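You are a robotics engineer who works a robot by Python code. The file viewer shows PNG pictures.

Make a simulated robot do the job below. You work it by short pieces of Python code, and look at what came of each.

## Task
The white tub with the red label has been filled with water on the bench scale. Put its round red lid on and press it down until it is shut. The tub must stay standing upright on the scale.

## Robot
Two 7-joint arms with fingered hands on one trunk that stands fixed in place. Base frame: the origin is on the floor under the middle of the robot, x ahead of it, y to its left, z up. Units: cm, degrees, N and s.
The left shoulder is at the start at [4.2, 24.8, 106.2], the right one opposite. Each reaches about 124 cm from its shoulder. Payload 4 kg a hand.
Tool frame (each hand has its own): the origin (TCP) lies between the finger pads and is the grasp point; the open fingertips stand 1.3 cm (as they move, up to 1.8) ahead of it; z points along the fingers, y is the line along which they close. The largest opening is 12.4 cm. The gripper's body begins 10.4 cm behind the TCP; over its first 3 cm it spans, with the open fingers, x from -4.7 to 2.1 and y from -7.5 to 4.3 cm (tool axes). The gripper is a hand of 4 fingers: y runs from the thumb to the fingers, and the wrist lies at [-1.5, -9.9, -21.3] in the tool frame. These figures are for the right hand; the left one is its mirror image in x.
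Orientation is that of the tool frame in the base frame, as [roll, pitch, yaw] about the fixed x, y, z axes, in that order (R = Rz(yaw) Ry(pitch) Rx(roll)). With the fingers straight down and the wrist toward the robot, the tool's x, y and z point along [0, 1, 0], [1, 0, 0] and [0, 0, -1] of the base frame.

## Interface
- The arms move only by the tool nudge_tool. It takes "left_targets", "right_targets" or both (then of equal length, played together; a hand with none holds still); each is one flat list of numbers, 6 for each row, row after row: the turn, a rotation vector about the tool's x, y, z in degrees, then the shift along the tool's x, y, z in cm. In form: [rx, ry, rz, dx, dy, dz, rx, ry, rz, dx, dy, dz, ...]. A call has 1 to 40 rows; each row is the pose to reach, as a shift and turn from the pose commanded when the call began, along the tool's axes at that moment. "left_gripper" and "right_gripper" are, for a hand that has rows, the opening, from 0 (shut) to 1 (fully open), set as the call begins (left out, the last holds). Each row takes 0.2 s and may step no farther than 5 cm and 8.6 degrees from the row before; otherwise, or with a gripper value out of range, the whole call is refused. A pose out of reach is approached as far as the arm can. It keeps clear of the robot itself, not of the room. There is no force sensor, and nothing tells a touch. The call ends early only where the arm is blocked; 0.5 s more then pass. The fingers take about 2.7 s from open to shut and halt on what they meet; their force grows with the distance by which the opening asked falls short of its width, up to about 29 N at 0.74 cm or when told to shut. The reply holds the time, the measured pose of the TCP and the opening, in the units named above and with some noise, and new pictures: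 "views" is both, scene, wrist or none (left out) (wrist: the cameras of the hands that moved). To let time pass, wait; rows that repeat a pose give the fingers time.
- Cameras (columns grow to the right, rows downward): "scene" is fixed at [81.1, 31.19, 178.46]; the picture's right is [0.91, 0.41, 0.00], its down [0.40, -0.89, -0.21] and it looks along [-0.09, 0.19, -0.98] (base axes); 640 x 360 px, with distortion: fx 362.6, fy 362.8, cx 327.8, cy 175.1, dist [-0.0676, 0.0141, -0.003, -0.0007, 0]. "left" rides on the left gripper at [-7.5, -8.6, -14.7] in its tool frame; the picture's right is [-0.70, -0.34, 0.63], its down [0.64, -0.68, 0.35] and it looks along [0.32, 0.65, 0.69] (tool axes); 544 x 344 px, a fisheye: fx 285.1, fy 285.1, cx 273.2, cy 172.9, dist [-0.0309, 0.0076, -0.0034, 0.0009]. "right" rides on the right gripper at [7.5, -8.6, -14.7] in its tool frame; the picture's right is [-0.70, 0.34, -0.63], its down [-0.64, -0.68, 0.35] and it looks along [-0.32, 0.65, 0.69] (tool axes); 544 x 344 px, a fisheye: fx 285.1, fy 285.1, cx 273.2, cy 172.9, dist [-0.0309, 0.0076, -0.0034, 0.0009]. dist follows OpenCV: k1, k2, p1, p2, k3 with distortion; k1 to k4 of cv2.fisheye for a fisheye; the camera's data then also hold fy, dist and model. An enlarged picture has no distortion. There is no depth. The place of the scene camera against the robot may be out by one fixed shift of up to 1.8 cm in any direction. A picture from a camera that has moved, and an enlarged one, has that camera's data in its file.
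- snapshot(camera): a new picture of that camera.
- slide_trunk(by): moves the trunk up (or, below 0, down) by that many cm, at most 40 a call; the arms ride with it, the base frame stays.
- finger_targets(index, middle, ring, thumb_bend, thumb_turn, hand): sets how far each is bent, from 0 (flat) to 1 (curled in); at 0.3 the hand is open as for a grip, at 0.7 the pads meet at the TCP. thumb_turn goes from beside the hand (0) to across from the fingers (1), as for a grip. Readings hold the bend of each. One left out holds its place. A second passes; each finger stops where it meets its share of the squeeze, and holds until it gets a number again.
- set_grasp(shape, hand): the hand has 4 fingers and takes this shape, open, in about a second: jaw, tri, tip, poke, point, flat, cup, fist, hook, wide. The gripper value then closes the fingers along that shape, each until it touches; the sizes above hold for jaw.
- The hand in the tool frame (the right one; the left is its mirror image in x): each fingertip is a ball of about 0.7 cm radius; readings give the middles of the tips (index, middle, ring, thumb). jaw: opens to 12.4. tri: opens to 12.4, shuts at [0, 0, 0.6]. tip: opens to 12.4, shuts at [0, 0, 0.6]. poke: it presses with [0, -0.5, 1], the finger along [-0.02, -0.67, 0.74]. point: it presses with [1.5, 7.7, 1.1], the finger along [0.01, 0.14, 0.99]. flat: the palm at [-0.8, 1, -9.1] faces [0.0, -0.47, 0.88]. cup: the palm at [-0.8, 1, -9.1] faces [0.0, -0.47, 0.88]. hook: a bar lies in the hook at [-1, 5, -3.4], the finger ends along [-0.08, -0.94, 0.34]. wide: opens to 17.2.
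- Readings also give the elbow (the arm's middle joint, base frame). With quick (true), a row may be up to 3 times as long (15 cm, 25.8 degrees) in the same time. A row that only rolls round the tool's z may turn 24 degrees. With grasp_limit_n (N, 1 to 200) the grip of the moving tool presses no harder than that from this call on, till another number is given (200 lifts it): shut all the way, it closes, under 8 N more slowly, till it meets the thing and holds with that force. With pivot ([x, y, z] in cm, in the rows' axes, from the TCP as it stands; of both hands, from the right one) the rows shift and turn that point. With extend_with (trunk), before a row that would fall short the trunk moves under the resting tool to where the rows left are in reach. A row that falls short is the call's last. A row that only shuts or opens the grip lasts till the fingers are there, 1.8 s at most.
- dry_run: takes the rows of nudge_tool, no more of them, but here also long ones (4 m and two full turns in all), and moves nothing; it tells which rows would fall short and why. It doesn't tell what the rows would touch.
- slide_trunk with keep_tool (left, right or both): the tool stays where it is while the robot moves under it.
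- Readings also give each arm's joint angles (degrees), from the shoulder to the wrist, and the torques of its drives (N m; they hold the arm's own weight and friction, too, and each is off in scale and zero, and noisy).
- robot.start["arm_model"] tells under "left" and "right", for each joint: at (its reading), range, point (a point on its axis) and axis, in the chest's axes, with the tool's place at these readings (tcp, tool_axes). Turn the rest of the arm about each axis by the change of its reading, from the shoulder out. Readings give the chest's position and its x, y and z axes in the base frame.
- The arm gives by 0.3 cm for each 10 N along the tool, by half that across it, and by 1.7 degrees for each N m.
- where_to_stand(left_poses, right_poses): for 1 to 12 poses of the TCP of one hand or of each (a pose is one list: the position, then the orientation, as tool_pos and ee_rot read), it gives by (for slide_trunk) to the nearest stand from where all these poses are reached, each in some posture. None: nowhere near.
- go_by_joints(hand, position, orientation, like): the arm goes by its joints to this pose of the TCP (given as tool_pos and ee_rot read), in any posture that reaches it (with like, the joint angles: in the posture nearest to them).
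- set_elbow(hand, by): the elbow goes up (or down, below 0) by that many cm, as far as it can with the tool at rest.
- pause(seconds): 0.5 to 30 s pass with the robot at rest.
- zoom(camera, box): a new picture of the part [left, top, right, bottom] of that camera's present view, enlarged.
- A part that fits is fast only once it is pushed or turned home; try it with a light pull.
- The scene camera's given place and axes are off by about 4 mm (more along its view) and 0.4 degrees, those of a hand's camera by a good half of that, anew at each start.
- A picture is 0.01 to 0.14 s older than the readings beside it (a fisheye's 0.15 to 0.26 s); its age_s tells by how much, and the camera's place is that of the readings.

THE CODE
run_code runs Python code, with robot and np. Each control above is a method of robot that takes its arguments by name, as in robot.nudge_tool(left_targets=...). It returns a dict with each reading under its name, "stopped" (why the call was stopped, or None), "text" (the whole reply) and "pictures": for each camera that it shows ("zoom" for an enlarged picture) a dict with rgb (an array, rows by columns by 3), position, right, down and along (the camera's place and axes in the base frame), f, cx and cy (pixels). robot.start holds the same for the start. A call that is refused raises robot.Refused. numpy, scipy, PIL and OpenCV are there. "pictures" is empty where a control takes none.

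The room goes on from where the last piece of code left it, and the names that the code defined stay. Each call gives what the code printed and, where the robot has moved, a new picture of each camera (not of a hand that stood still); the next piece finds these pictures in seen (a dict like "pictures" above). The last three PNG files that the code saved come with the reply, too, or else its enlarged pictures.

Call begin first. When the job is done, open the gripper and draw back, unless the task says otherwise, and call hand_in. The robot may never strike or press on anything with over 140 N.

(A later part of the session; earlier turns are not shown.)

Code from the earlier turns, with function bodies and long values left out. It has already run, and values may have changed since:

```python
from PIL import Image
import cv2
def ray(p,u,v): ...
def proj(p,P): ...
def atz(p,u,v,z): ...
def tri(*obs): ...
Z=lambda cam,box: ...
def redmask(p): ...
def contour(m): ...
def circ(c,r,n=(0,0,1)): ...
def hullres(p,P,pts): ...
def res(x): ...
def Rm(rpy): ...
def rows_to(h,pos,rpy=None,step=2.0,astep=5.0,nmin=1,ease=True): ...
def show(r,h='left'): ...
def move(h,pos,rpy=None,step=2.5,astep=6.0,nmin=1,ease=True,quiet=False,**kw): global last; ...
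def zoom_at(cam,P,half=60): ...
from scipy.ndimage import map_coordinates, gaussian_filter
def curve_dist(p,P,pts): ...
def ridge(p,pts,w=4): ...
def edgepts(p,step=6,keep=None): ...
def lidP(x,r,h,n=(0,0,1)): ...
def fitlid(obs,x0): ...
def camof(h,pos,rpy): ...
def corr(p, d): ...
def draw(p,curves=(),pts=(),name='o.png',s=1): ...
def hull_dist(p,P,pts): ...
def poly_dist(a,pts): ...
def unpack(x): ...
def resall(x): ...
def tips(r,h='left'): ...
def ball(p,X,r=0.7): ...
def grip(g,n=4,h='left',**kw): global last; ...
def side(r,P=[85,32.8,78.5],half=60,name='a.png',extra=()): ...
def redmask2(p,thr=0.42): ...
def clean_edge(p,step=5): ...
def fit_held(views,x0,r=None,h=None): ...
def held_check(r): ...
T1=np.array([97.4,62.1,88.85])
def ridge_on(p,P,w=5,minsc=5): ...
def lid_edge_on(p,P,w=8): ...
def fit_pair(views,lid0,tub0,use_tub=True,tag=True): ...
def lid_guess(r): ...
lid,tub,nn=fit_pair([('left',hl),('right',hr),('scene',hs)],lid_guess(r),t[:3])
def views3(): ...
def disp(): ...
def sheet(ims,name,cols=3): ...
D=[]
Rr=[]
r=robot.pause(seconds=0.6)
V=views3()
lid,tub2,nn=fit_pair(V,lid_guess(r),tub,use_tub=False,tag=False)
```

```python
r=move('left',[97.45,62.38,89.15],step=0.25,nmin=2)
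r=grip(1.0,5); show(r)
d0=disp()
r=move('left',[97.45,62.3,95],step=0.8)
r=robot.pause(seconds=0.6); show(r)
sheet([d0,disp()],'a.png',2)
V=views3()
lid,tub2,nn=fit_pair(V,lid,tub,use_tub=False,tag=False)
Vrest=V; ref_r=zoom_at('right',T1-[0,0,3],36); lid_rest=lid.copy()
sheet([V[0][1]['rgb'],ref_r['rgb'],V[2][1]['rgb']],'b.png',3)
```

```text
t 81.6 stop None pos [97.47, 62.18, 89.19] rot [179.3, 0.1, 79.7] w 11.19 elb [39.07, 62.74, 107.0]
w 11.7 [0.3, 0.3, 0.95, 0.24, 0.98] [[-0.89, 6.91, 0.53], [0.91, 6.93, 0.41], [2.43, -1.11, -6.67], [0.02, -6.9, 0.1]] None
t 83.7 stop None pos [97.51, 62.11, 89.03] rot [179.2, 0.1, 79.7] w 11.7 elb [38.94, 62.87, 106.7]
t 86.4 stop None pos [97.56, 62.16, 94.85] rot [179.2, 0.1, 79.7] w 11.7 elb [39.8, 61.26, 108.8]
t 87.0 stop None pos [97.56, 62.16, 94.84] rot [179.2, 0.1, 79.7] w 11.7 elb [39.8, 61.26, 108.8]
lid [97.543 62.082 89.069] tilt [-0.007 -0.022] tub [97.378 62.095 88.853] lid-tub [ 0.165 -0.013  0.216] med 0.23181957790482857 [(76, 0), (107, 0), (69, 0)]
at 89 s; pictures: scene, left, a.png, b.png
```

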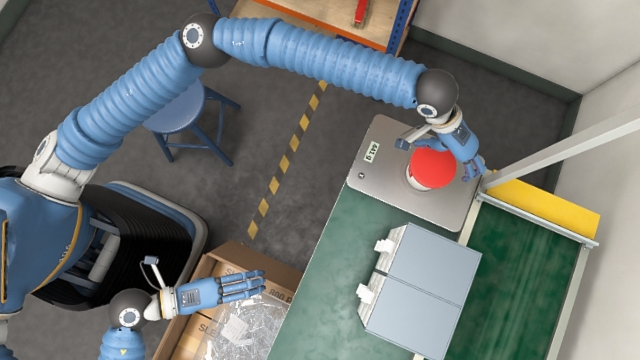

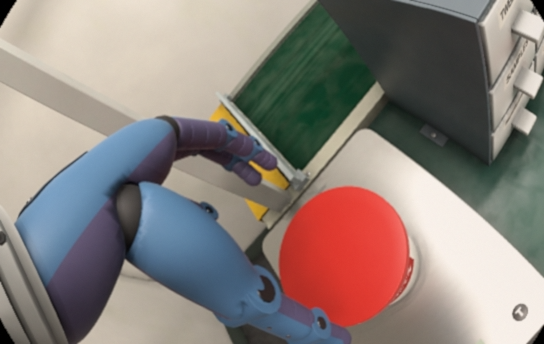

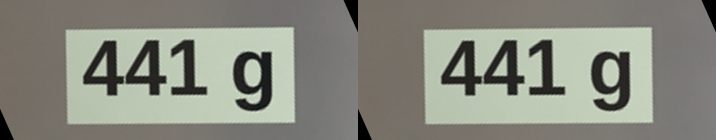

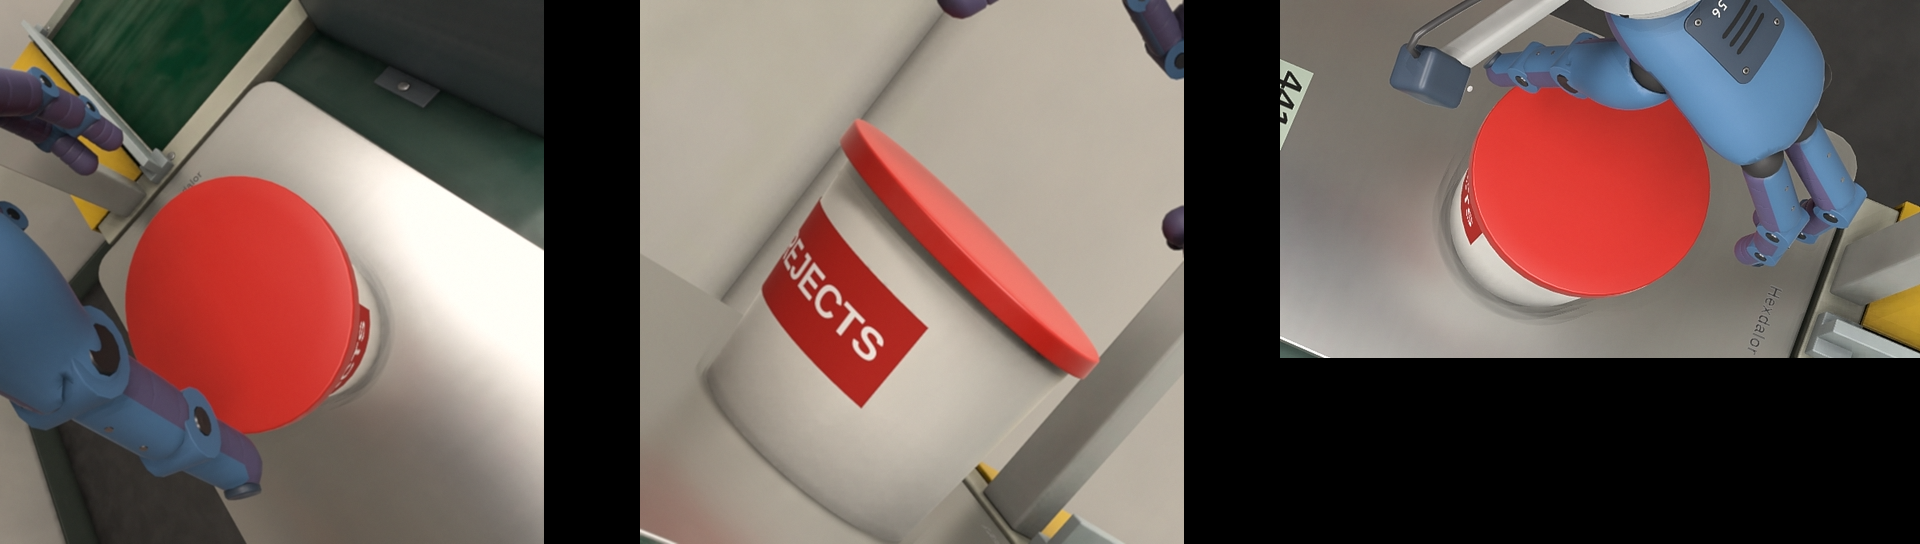

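```python
r=robot.set_grasp(shape='jaw',hand='left')
r=grip(0.0,16,grasp_limit_n=200)
r=move('left',[97.4,62.15,90.6],[180,0,80],step=0.8)
r=robot.pause(seconds=0.5); show(r); print(tips(r),r['left_joint torques'])
tq0=np.array(r['left_joint torques'])
q=zoom_at('right',T1+[0,0,2],42); sheet([q['rgb'],disp()],'a.png',2)
```

```text
w 0.02 [0.71, 0.7, 0.71, 0.71, 1.0] [[-0.83, 0.31, 0.47], [0.88, 0.43, 0.53], [2.52, 0.43, 0.04], [0.06, -0.14, 0.64]] None
t 102.1 stop None pos [97.35, 62.06, 90.49] rot [-179.9, 0.2, 79.8] w 0.02 elb [39.55, 62.15, 107.35]
t 102.7 stop None pos [97.36, 62.05, 90.5] rot [-179.9, 0.2, 79.8] w 0.02 elb [39.55, 62.15, 107.35]
[[97.553 61.15  90.002]
 [97.905 62.997 90.046]
 [98.229 64.454 90.45 ]
 [97.223 62.143 89.87 ]] [30.9, 24.19, 16.45, -3.82, -0.18, 0.44, -0.34]
at 103 s; pictures: scene, left, a.png
```

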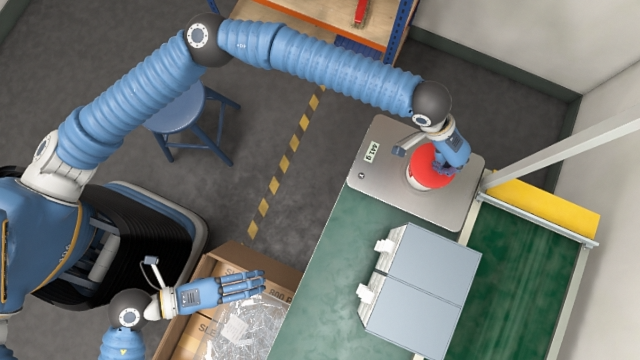

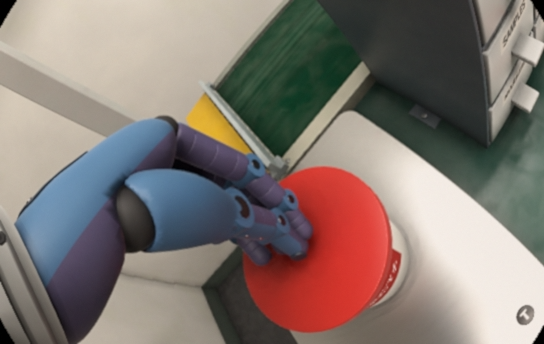

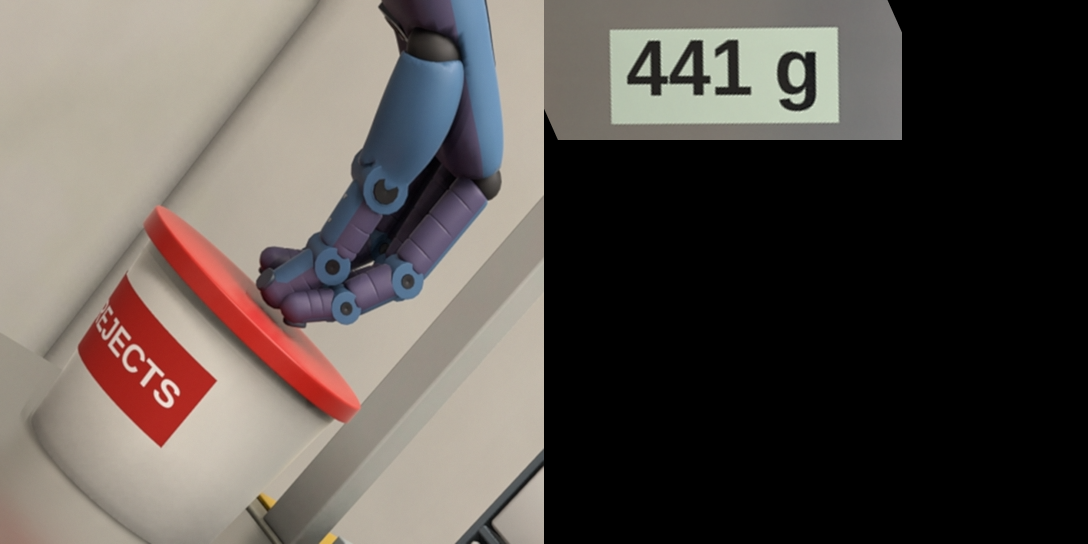

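```python
BOXR=[165,20,229,84]
def rimview(): return Z('right',BOXR)
base=rimview()
def press(zs):
    global r
    D=[];Rr=[]
    for z in zs:
        r=move('left',[97.4,62.15,z],step=0.2,nmin=2,quiet=True)
        st=r['stopped']
        r=robot.pause(seconds=0.5); print(z,r['left_tool_pos'],r['left_ee_rot'],np.round(np.array(r['left_joint torques'])-tq0,1),r['left_bend'])
        D.append(disp()); p=rimview(); Rr.append(p['rgb'])
        if st: break
    sheet(D,'a.png',4); sheet(Rr,'b.png',4); return Rr
P1=press([90.1,89.8,89.5,89.2])
```

```text
90.1 [97.42, 62.08, 90.17] [-180.0, 0.2, 79.8] [-3.2 -1.6 -2.1  1.2  0.  -0.4 -0. ] [0.71, 0.7, 0.71, 0.71, 1.0]
89.8 [97.44, 61.96, 90.16] [179.9, 0.0, 79.6] [-5.1 -3.5 -3.7  2.  -0.1 -0.6 -0. ] [0.72, 0.7, 0.71, 0.72, 1.0]
89.5 [97.47, 61.9, 90.03] [179.9, -0.1, 79.9] [-7.6 -3.  -5.4  3.3 -0.  -0.8  0. ] [0.72, 0.7, 0.71, 0.71, 1.0]
89.2 [97.51, 61.86, 90.02] [179.8, -0.1, 79.9] [-12.3  -4.9  -8.8   4.2  -0.2  -1.4  -0.1] [0.72, 0.71, 0.71, 0.71, 1.0]
at 112 s; pictures: scene, left, a.png
```

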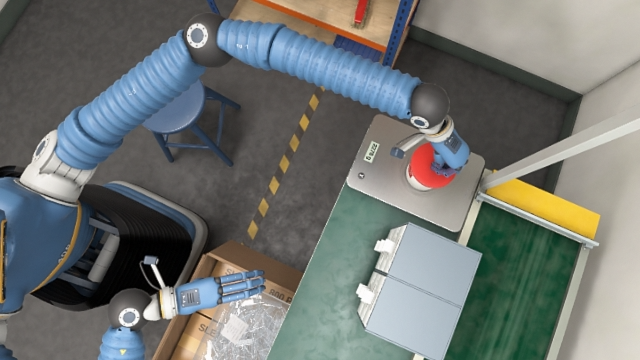

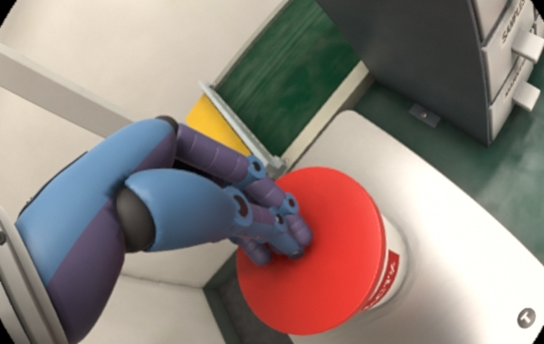

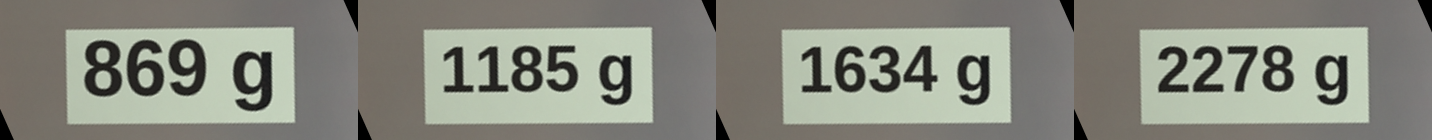

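```python
def metrics(rgb):
    a=rgb.astype(float); g=(a[...,0]-a[...,1])/(a[...,0]+a[...,1]+6)
    m=(g>0.25).astype(np.uint8); n_,lab,st,cen=cv2.connectedComponentsWithStats(m)
    o=np.argsort(-st[1:,4])[:2]+1
    return [(int(st[i,4]),np.round(cen[i],1).tolist()) for i in o]
for im in [base['rgb']]+P1: print(metrics(im))
print(base['f'])
sheet([base['rgb'],P1[1],P1[3]],'b.png',3)
```

```text
[(18789, [348.0, 244.7]), (18502, [208.0, 311.0])]
[(19408, [347.4, 240.0]), (18504, [208.0, 310.0])]
[(19090, [348.2, 242.2]), (18509, [207.9, 310.5])]
[(19123, [348.6, 243.6]), (18517, [208.5, 311.5])]
[(19014, [348.5, 244.6]), (18502, [208.5, 312.4])]
1731.3
at 112 s; pictures: b.png
```

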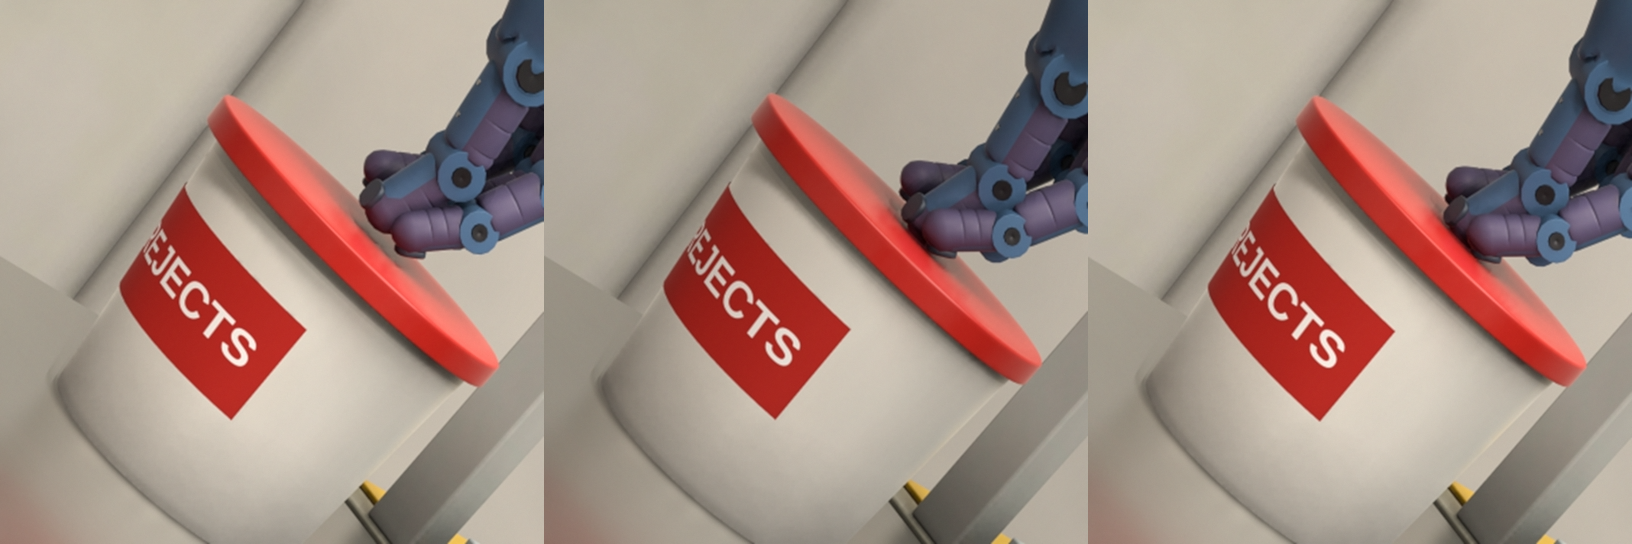

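```python
def edge_metric(rgb):
    a=gaussian_filter(rgb.astype(float),(0.7,0.7,0)); g=(a[...,0]-a[...,1])/(a[...,0]+a[...,1]+6)
    m=(g>0.25).astype(np.uint8); n_,lab,st,cen=cv2.connectedComponentsWithStats(m)
    o=np.argsort(-st[1:,4])[:2]+1; o=sorted(o,key=lambda i:cen[i][0]); c0=cen[o[0]]
    up=np.array([0.70,-0.714]); sd=np.array([0.714,0.70]); out=[]
    for s in (-80,0,80,160):
        ts=np.arange(60,170,.1); P=c0+s*sd+ts[:,None]*up
        v=map_coordinates(g,[P[:,1],P[:,0]],order=1); li=map_coordinates((lab==o[1]).astype(float),[P[:,1],P[:,0]],order=0)
        j=np.argmax(li>0); k=j-30+np.argmax(v[j-30:j+30]>0.25); out.append(ts[k])
    yy,xx=np.nonzero(lab==o[1]); s=(np.c_[xx,yy]-c0)@sd
    return np.round(np.r_[out,np.sort(s)[:15].mean(),np.sort(s)[-15:].mean()],1)
for im in [base['rgb']]+P1: print(edge_metric(im))
def press(zs):
    global r
    D=[];Rr=[]
    for z in zs:
        r=move('left',[97.4,62.2,z],step=0.2,nmin=2,quiet=True)
        st=r['stopped']
        r=robot.pause(seconds=0.6); p=rimview(); Rr.append(p['rgb']); D.append(disp())
        print(z,r['left_tool_pos'],r['left_ee_rot'],np.round(np.array(r['left_joint torques'])-tq0,1),r['left_bend'],edge_metric(p['rgb']))
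        if st: break
    sheet(D,'a.png',4); sheet(Rr[-3:],'b.png',3); return Rr
P2=press([88.9,88.6,88.3])
```

```text
[ 122.7  117.   116.   119.  -136.1  244.8]
[ 123.3  118.2  117.4  121.  -139.8  239.8]
[ 123.5  118.1  117.1  120.4 -136.7  242.8]
[ 123.3  117.7  116.7  120.  -136.5  243.1]
[ 123.3  117.8  116.8  119.9 -136.1  243.2]
88.9 [97.48, 61.85, 90.01] [179.6, -0.1, 79.7] [-15.8  -8.3 -12.3   4.9  -0.6  -1.9  -0.2] [0.72, 0.71, 0.71, 0.71, 1.0] [ 123.2  117.6  116.8  119.9 -136.3  243.3]
88.6 [97.54, 61.92, 89.86] [179.4, -0.2, 79.7] [-17.8  -8.3 -14.2   5.8  -0.6  -2.2  -0.1] [0.72, 0.71, 0.71, 0.71, 1.0] [ 123.1  117.6  116.6  119.8 -136.3  243.4]
88.3 [97.58, 61.89, 89.83] [179.4, -0.1, 79.8] [-21.   -9.5 -16.7   6.6  -1.   -2.1  -0.1] [0.72, 0.71, 0.71, 0.71, 1.0] [ 123.   117.5  116.5  119.8 -136.1  243.1]
at 117 s; pictures: scene, a.png, b.png
```

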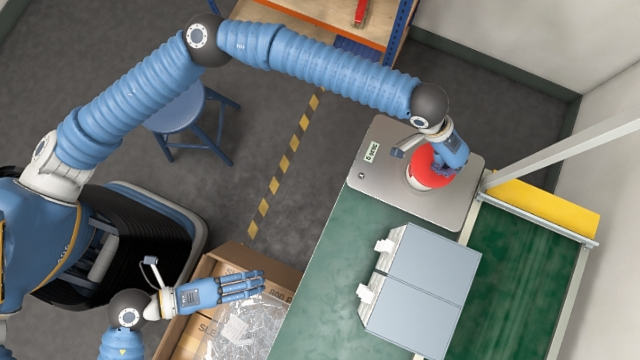

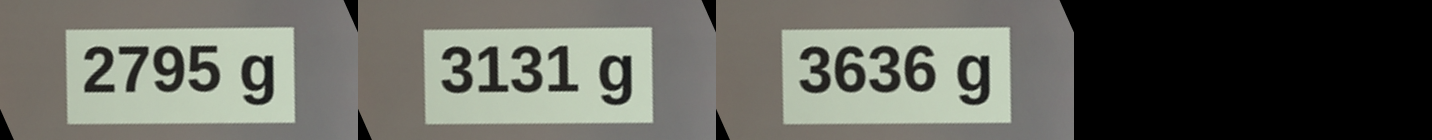

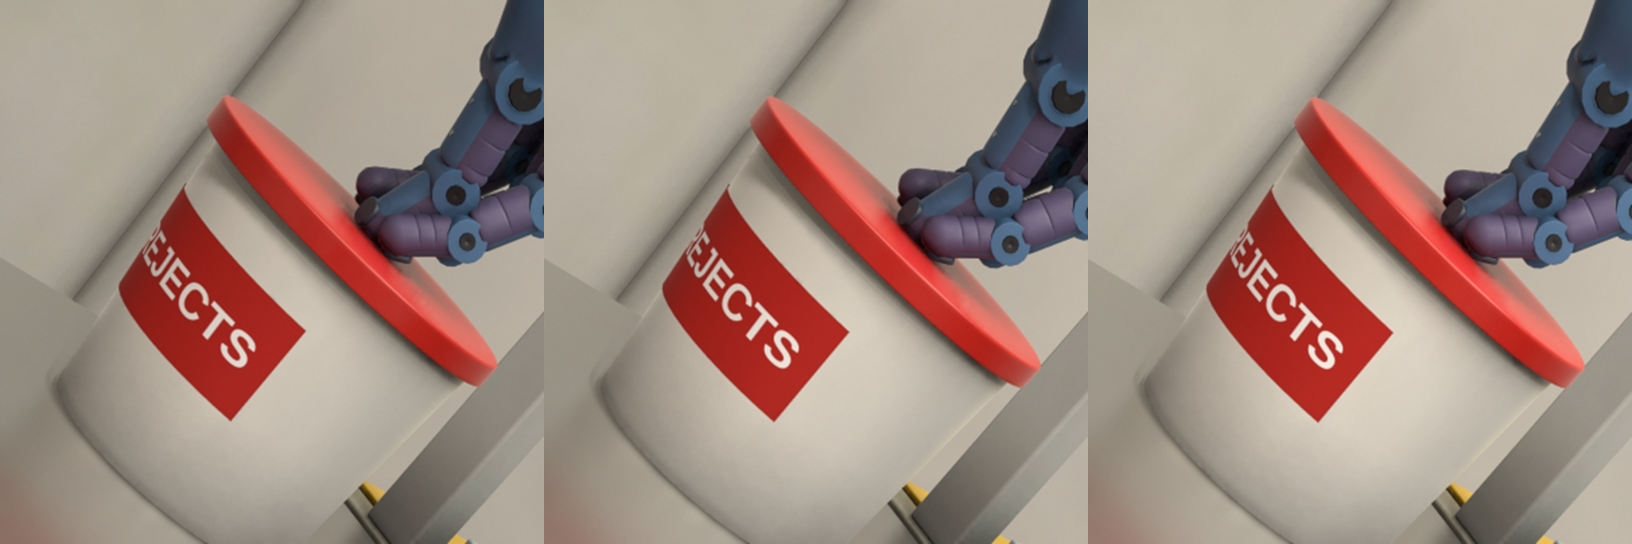

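```python
P3=press([87.9,87.5,87.1])
```

```text
87.9 [97.57, 61.89, 89.81] [179.3, -0.1, 79.7] [-24.  -11.6 -18.6   8.3  -0.9  -2.6  -0.2] [0.72, 0.71, 0.71, 0.7, 1.0] [ 122.9  117.3  116.4  119.6 -135.7  243.1]
87.5 [97.53, 61.89, 89.8] [179.2, -0.1, 79.6] [-28.4 -12.1 -22.6  10.2  -1.1  -3.2  -0.2] [0.72, 0.71, 0.71, 0.7, 1.0] [ 122.8  117.2  116.3  119.6 -135.9  242.9]
87.1 [97.54, 61.87, 89.79] [179.2, -0.2, 79.9] [-33.  -10.7 -25.3  13.2  -0.5  -3.6  -0.1] [0.72, 0.71, 0.71, 0.7, 1.0] [ 122.7  117.1  116.2  119.5 -135.8  242.8]
at 122 s; pictures: scene, a.png, b.png
```

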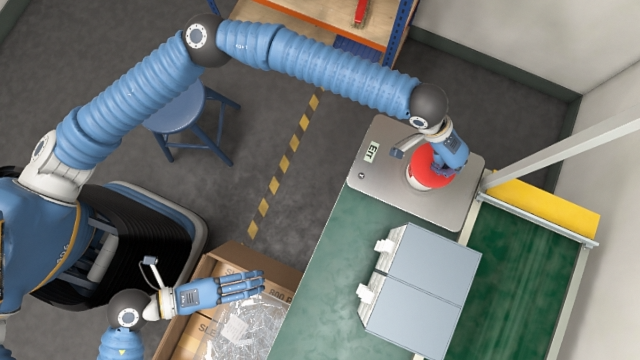

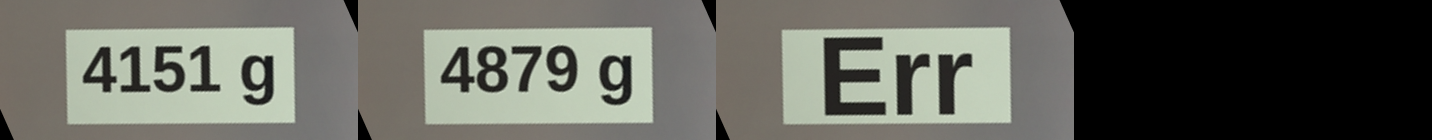

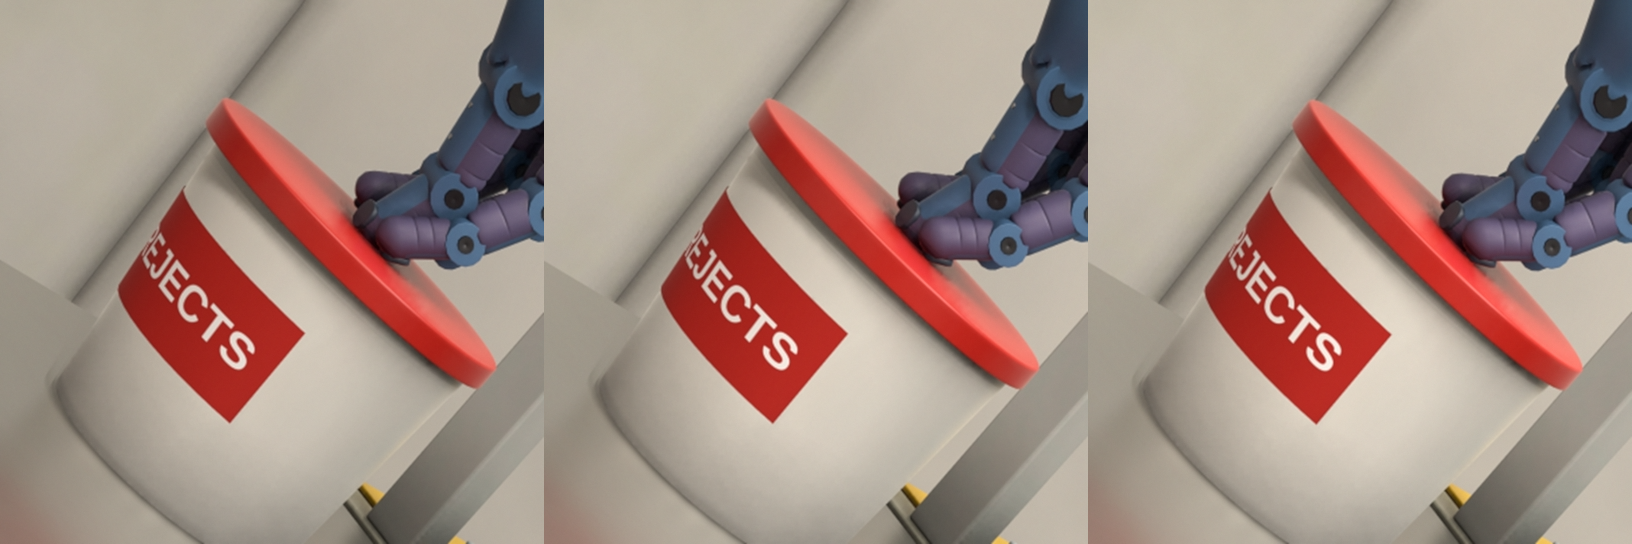

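```python
r=move('left',[97.45,62.15,90.6],step=0.6)
r=move('left',[97.45,62.15,95],step=1.2)
r=robot.pause(seconds=1); show(r)
p=rimview(); print(edge_metric(p['rgb']))
sheet([p['rgb'],disp()],'a.png',2)
V=views3()
lid,tub2,nn=fit_pair(V,lid,tub,use_tub=False,tag=False)
```

```text
t 124.8 stop None pos [97.47, 62.05, 90.45] rot [180.0, 0.2, 79.8] w 0.02 elb [39.71, 62.06, 107.54]
t 127.4 stop None pos [97.45, 62.09, 94.72] rot [180.0, 0.2, 79.8] w 0.02 elb [40.11, 61.1, 108.67]
t 128.4 stop None pos [97.46, 62.09, 94.69] rot [-179.9, 0.2, 79.8] w 0.02 elb [40.11, 61.1, 108.67]
[ 124.5  118.9  117.8  120.9 -135.8  244.9]
lid [97.48  62.106 89.145] tilt [ 0.121 -0.067] tub [97.378 62.095 88.853] lid-tub [0.103 0.011 0.293] med 0.20476058942096204 [(82, 0), (107, 0), (75, 0)]
at 129 s; pictures: scene, left, a.png
```

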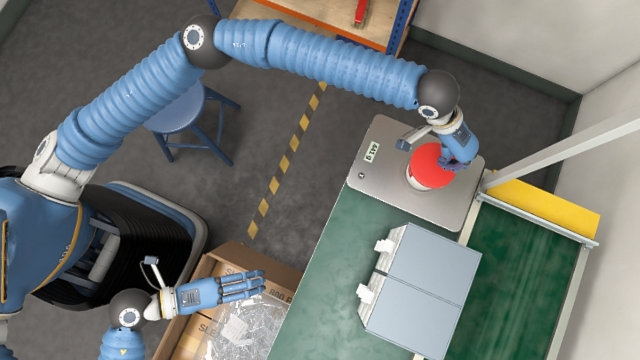

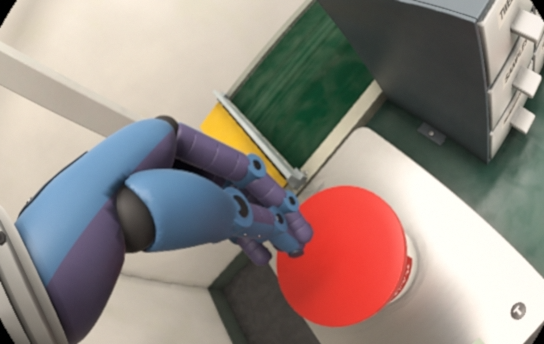

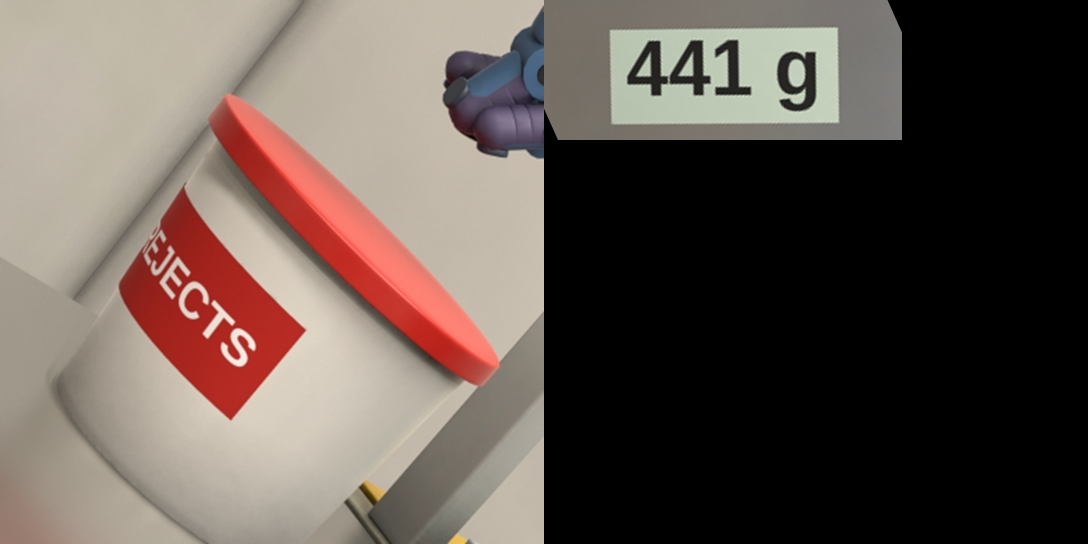

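```python
r=robot.set_grasp(shape='tri',hand='left')
r=grip(1.0,10)
r=move('left',[97.45,62.25,91],[179.2,0,80],step=1.0)
r=robot.pause(seconds=0.5); show(r); print(tips(r))
r=move('left',[97.42,62.28,89.2],[179.2,0,80],step=0.4)
r=robot.pause(seconds=0.5); show(r); print(tips(r))
p=rimview(); sheet([p['rgb'],disp()],'a.png',2)
```

```text
w 11.53 [0.3, 0.3, 0.95, 0.08, 0.98] [[-0.9, 6.96, 0.42], [0.93, 6.88, 0.49], [2.38, -1.11, -6.75], [-0.04, -6.82, 0.17]] None
t 135.6 stop None pos [97.5, 62.14, 90.88] rot [179.4, 0.3, 79.7] w 11.53 elb [38.99, 62.54, 107.44]
t 136.1 stop None pos [97.51, 62.13, 90.88] rot [179.4, 0.3, 79.7] w 11.53 elb [38.99, 62.54, 107.44]
[[104.201  59.998  90.538]
 [104.45   61.812  90.457]
 [ 96.78   64.717  97.605]
 [ 90.795  63.308  90.639]]
t 137.6 stop None pos [97.38, 62.12, 89.04] rot [179.4, 0.3, 79.7] w 11.53 elb [38.77, 62.47, 106.69]
t 138.1 stop None pos [97.6, 62.26, 89.03] rot [179.4, 0.3, 79.7] w 11.53 elb [39.25, 62.72, 106.41]
[[104.291  60.128  88.688]
 [104.54   61.942  88.607]
 [ 96.87   64.847  95.755]
 [ 90.885  63.438  88.789]]
at 138 s; pictures: scene, left, a.png
```

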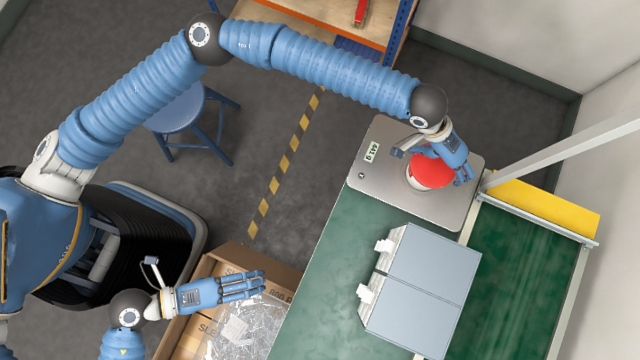

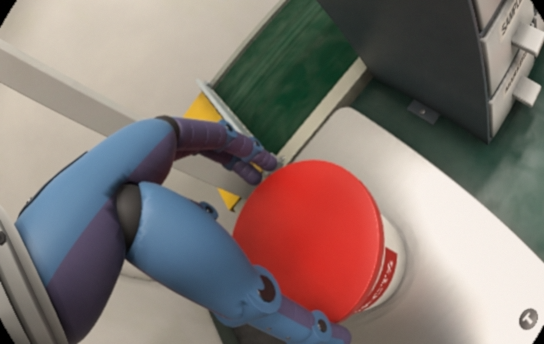

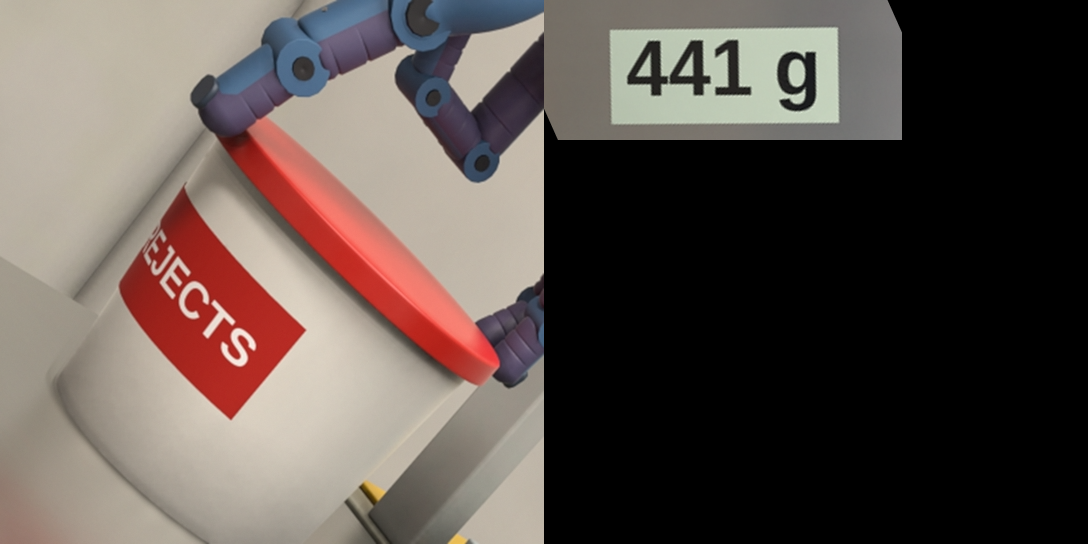

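```python
r=grip(0.0,10,grasp_limit_n=2); show(r)
r=robot.pause(seconds=0.6)
D=[disp()]; p=rimview(); Rr=[p['rgb']]; print(r['left_gripper_width'],edge_metric(p['rgb']),metrics(p['rgb']))
for z in (89.3,89.4):
    r=move('left',[97.42,62.28,z],step=0.1,nmin=2,quiet=True)
    r=robot.pause(seconds=0.6); p=rimview(); Rr.append(p['rgb']); D.append(disp())
    print(z,r['left_tool_pos'],r['left_gripper_width'],edge_metric(p['rgb']),metrics(p['rgb']))
sheet(D,'a.png',3); sheet(Rr,'b.png',3)
```

```text
w 11.32 [0.31, 0.31, 0.97, 0.14, 0.98] [[-0.92, 6.84, 0.5], [0.87, 6.68, 0.35], [2.41, -0.99, -7.1], [-0.06, -6.16, 0.42]] None
t 142.7 stop None pos [97.46, 62.1, 89.1] rot [179.5, 0.3, 79.7] w 11.32 elb [39.27, 62.47, 106.93]
11.32 [123.9 118.1 116.9 119.9 -97.7 242.6] [(18444, [374.5, 264.8]), (18349, [218.7, 319.1])]
89.3 [97.46, 62.13, 89.08] 11.34 [123.8 117.9 116.9 119.9 -99.5 242.6] [(18618, [374.4, 264.5]), (18369, [218.9, 319.4])]
89.4 [97.48, 62.11, 89.24] 11.35 [ 123.9  117.9  116.9  119.8 -101.7  242.5] [(18735, [374.8, 264.7]), (18368, [219.6, 320.0])]
at 146 s; pictures: scene, a.png, b.png
```

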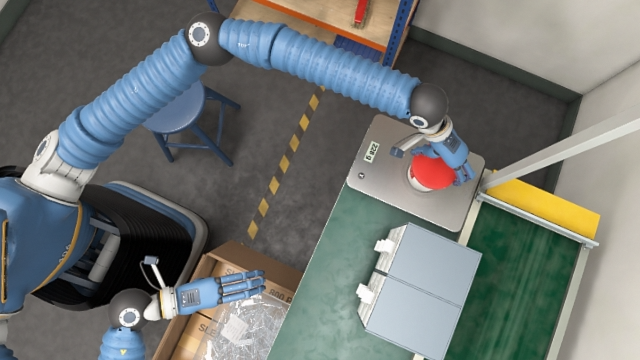

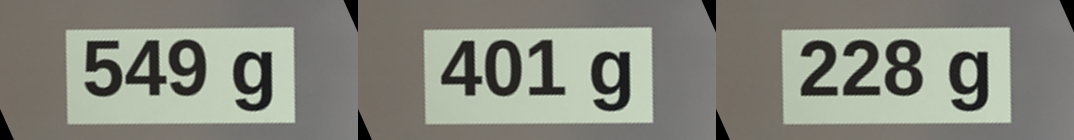

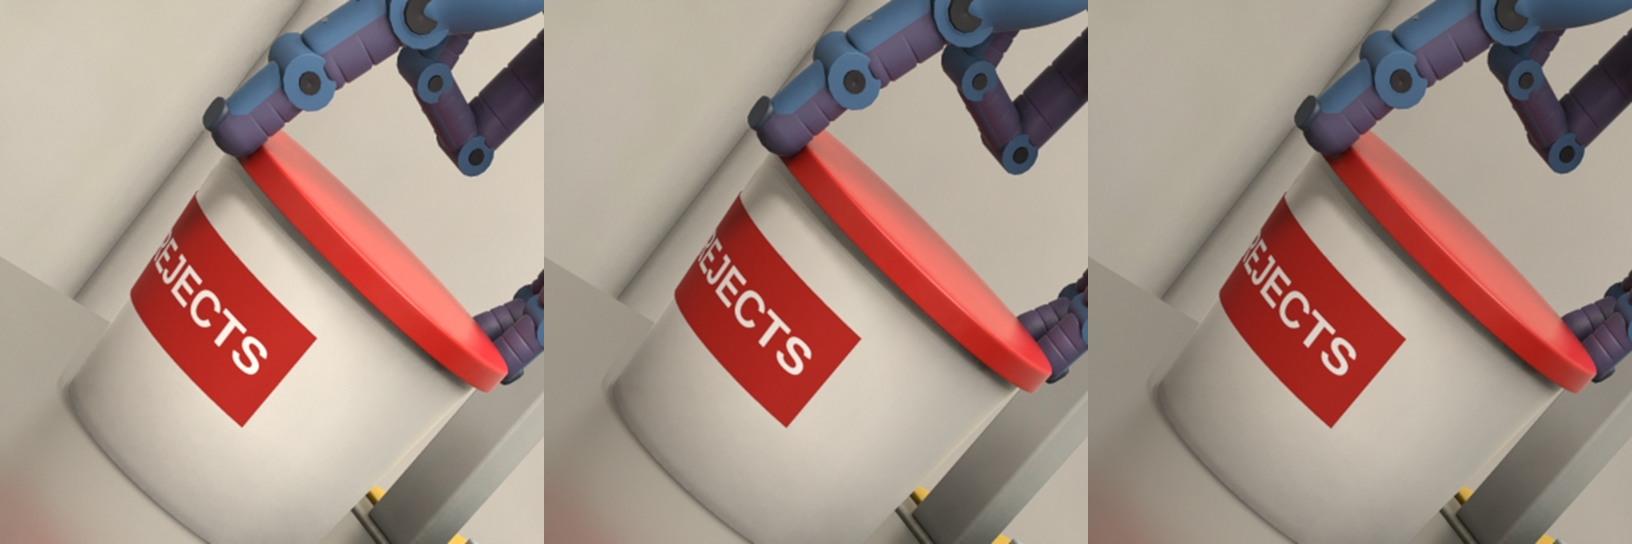

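```python
r=move('left',[97.42,62.28,89.27],step=0.1,nmin=2)
r=grip(1.0,8); show(r)
r=move('left',[97.8,62.2,89.27],step=0.2,nmin=2)
r=robot.pause(seconds=0.6); p=rimview(); sheet([p['rgb'],disp()],'a.png',2); print(edge_metric(p['rgb']))
```

```text
t 146.3 stop None pos [97.44, 62.11, 89.18] rot [179.5, 0.3, 79.7] w 11.36 elb [38.97, 62.57, 106.85]
w 11.58 [0.3, 0.3, 0.97, 0.21, 0.98] [[-0.83, 6.85, 0.38], [0.92, 7.01, 0.35], [2.41, -0.99, -7.1], [0.04, -6.53, 0.34]] None
t 152.8 stop None pos [97.43, 62.13, 89.17] rot [179.4, 0.3, 79.7] w 11.58 elb [38.97, 62.57, 106.85]
t 153.6 stop None pos [97.71, 62.0, 89.27] rot [179.4, 0.3, 79.7] w 10.71 elb [39.54, 62.32, 106.58]
[ 123.9  118.   116.9  119.9 -117.8  243. ]
at 154 s; pictures: scene, left, a.png
```

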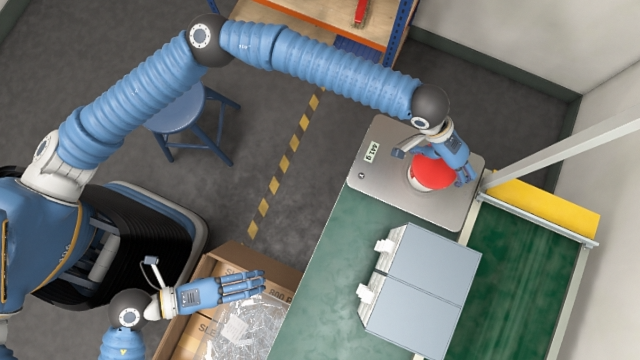

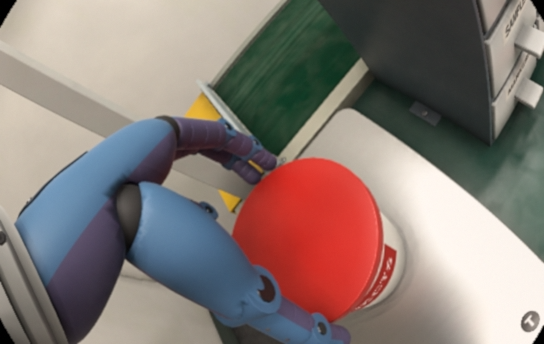

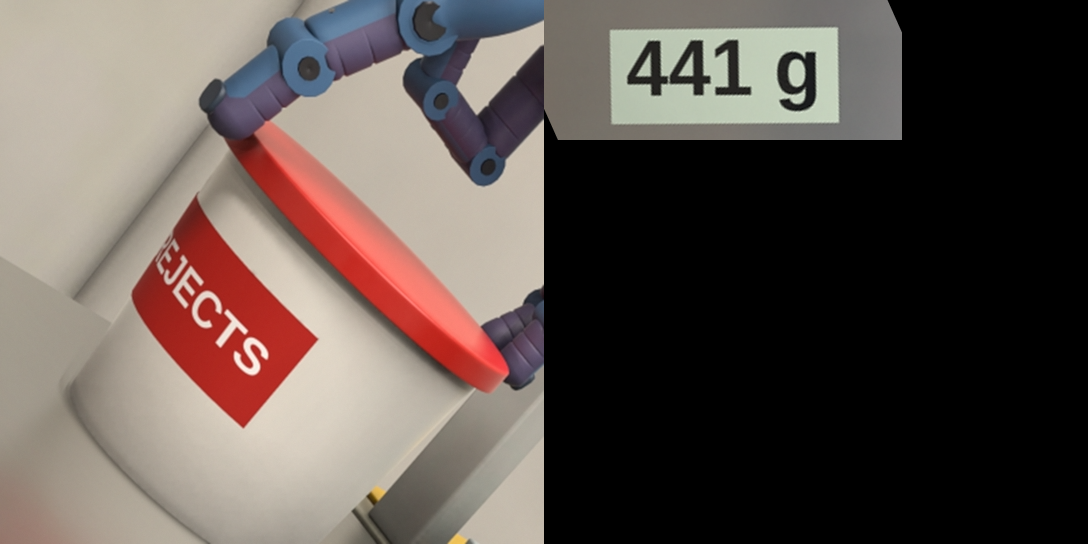

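```python
r=move('left',[97.8,62.2,91.5],step=0.4)
r=move('left',[97,62.2,100],step=1.5)
r=move('left',[74,58,104],[180,0,80],step=2.5,grasp_limit_n=200)
r=robot.set_grasp(shape='jaw',hand='left')
r=robot.pause(seconds=2); show(r); show(r,'right')
p=rimview(); print(edge_metric(p['rgb']))
V=[('left',zoom_at('left',T1-[0,0,2],55)),('right',zoom_at('right',T1,36)),('scene',Z('scene',[350,120,480,215]))]
lid,tub2,nn=fit_pair(V,np.r_[98,62,89.13,0,0],tub,use_tub=False,tag=False)
sheet([V[0][1]['rgb'],p['rgb'],V[2][1]['rgb']],'a.png',3)
```

```text
t 158.7 stop None pos [97.9, 62.0, 91.29] rot [179.4, 0.3, 79.7] w 10.71 elb [39.45, 61.8, 107.38]
t 160.9 stop None pos [97.14, 61.93, 99.71] rot [179.4, 0.3, 79.7] w 10.71 elb [39.87, 59.81, 110.17]
t 164.3 stop None pos [74.03, 57.86, 103.92] rot [-179.9, 0.2, 79.9] w 10.71 elb [20.0, 71.21, 108.26]
t 167.2 stop None pos [74.04, 57.87, 103.9] rot [-179.8, 0.3, 79.9] w 10.7 elb [20.66, 71.35, 108.55]
t 167.2 stop None pos [64.96, 16.96, 88.05] rot [149.9, -0.1, 125.1] w 12.36 elb [56.99, -42.56, 95.22]
[ 124.   118.   116.9  119.8 -135.2  241.5]
lid [97.958 62.064 89.098] tilt [0.059 0.013] tub [97.378 62.095 88.853] lid-tub [ 0.58  -0.031  0.245] med 0.17254960662264093 [(77, 0), (107, 0), (100, 0)]
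at 167 s; pictures: scene, left, a.png
```

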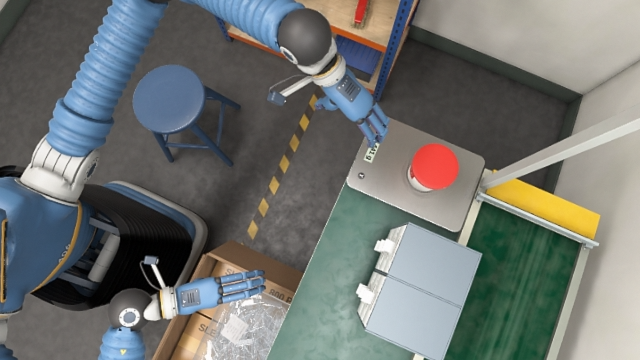

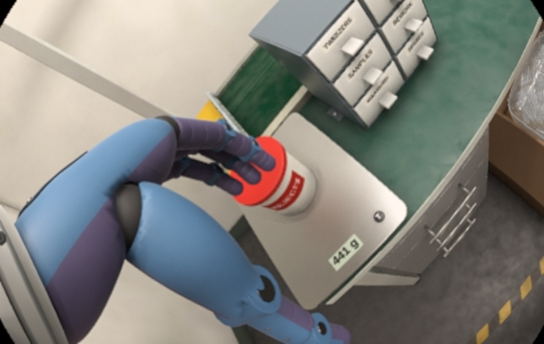

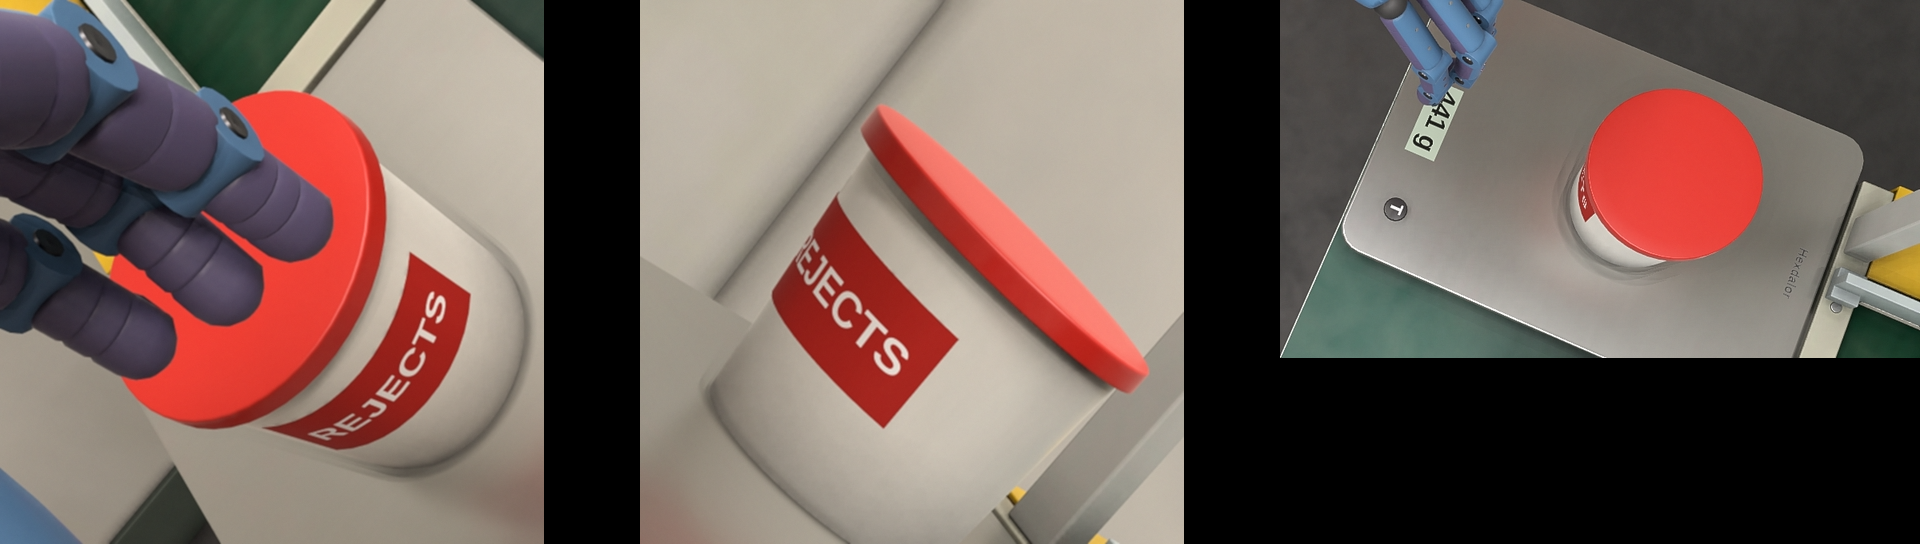

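Request:
hand_in()

```text
Handed in.
```

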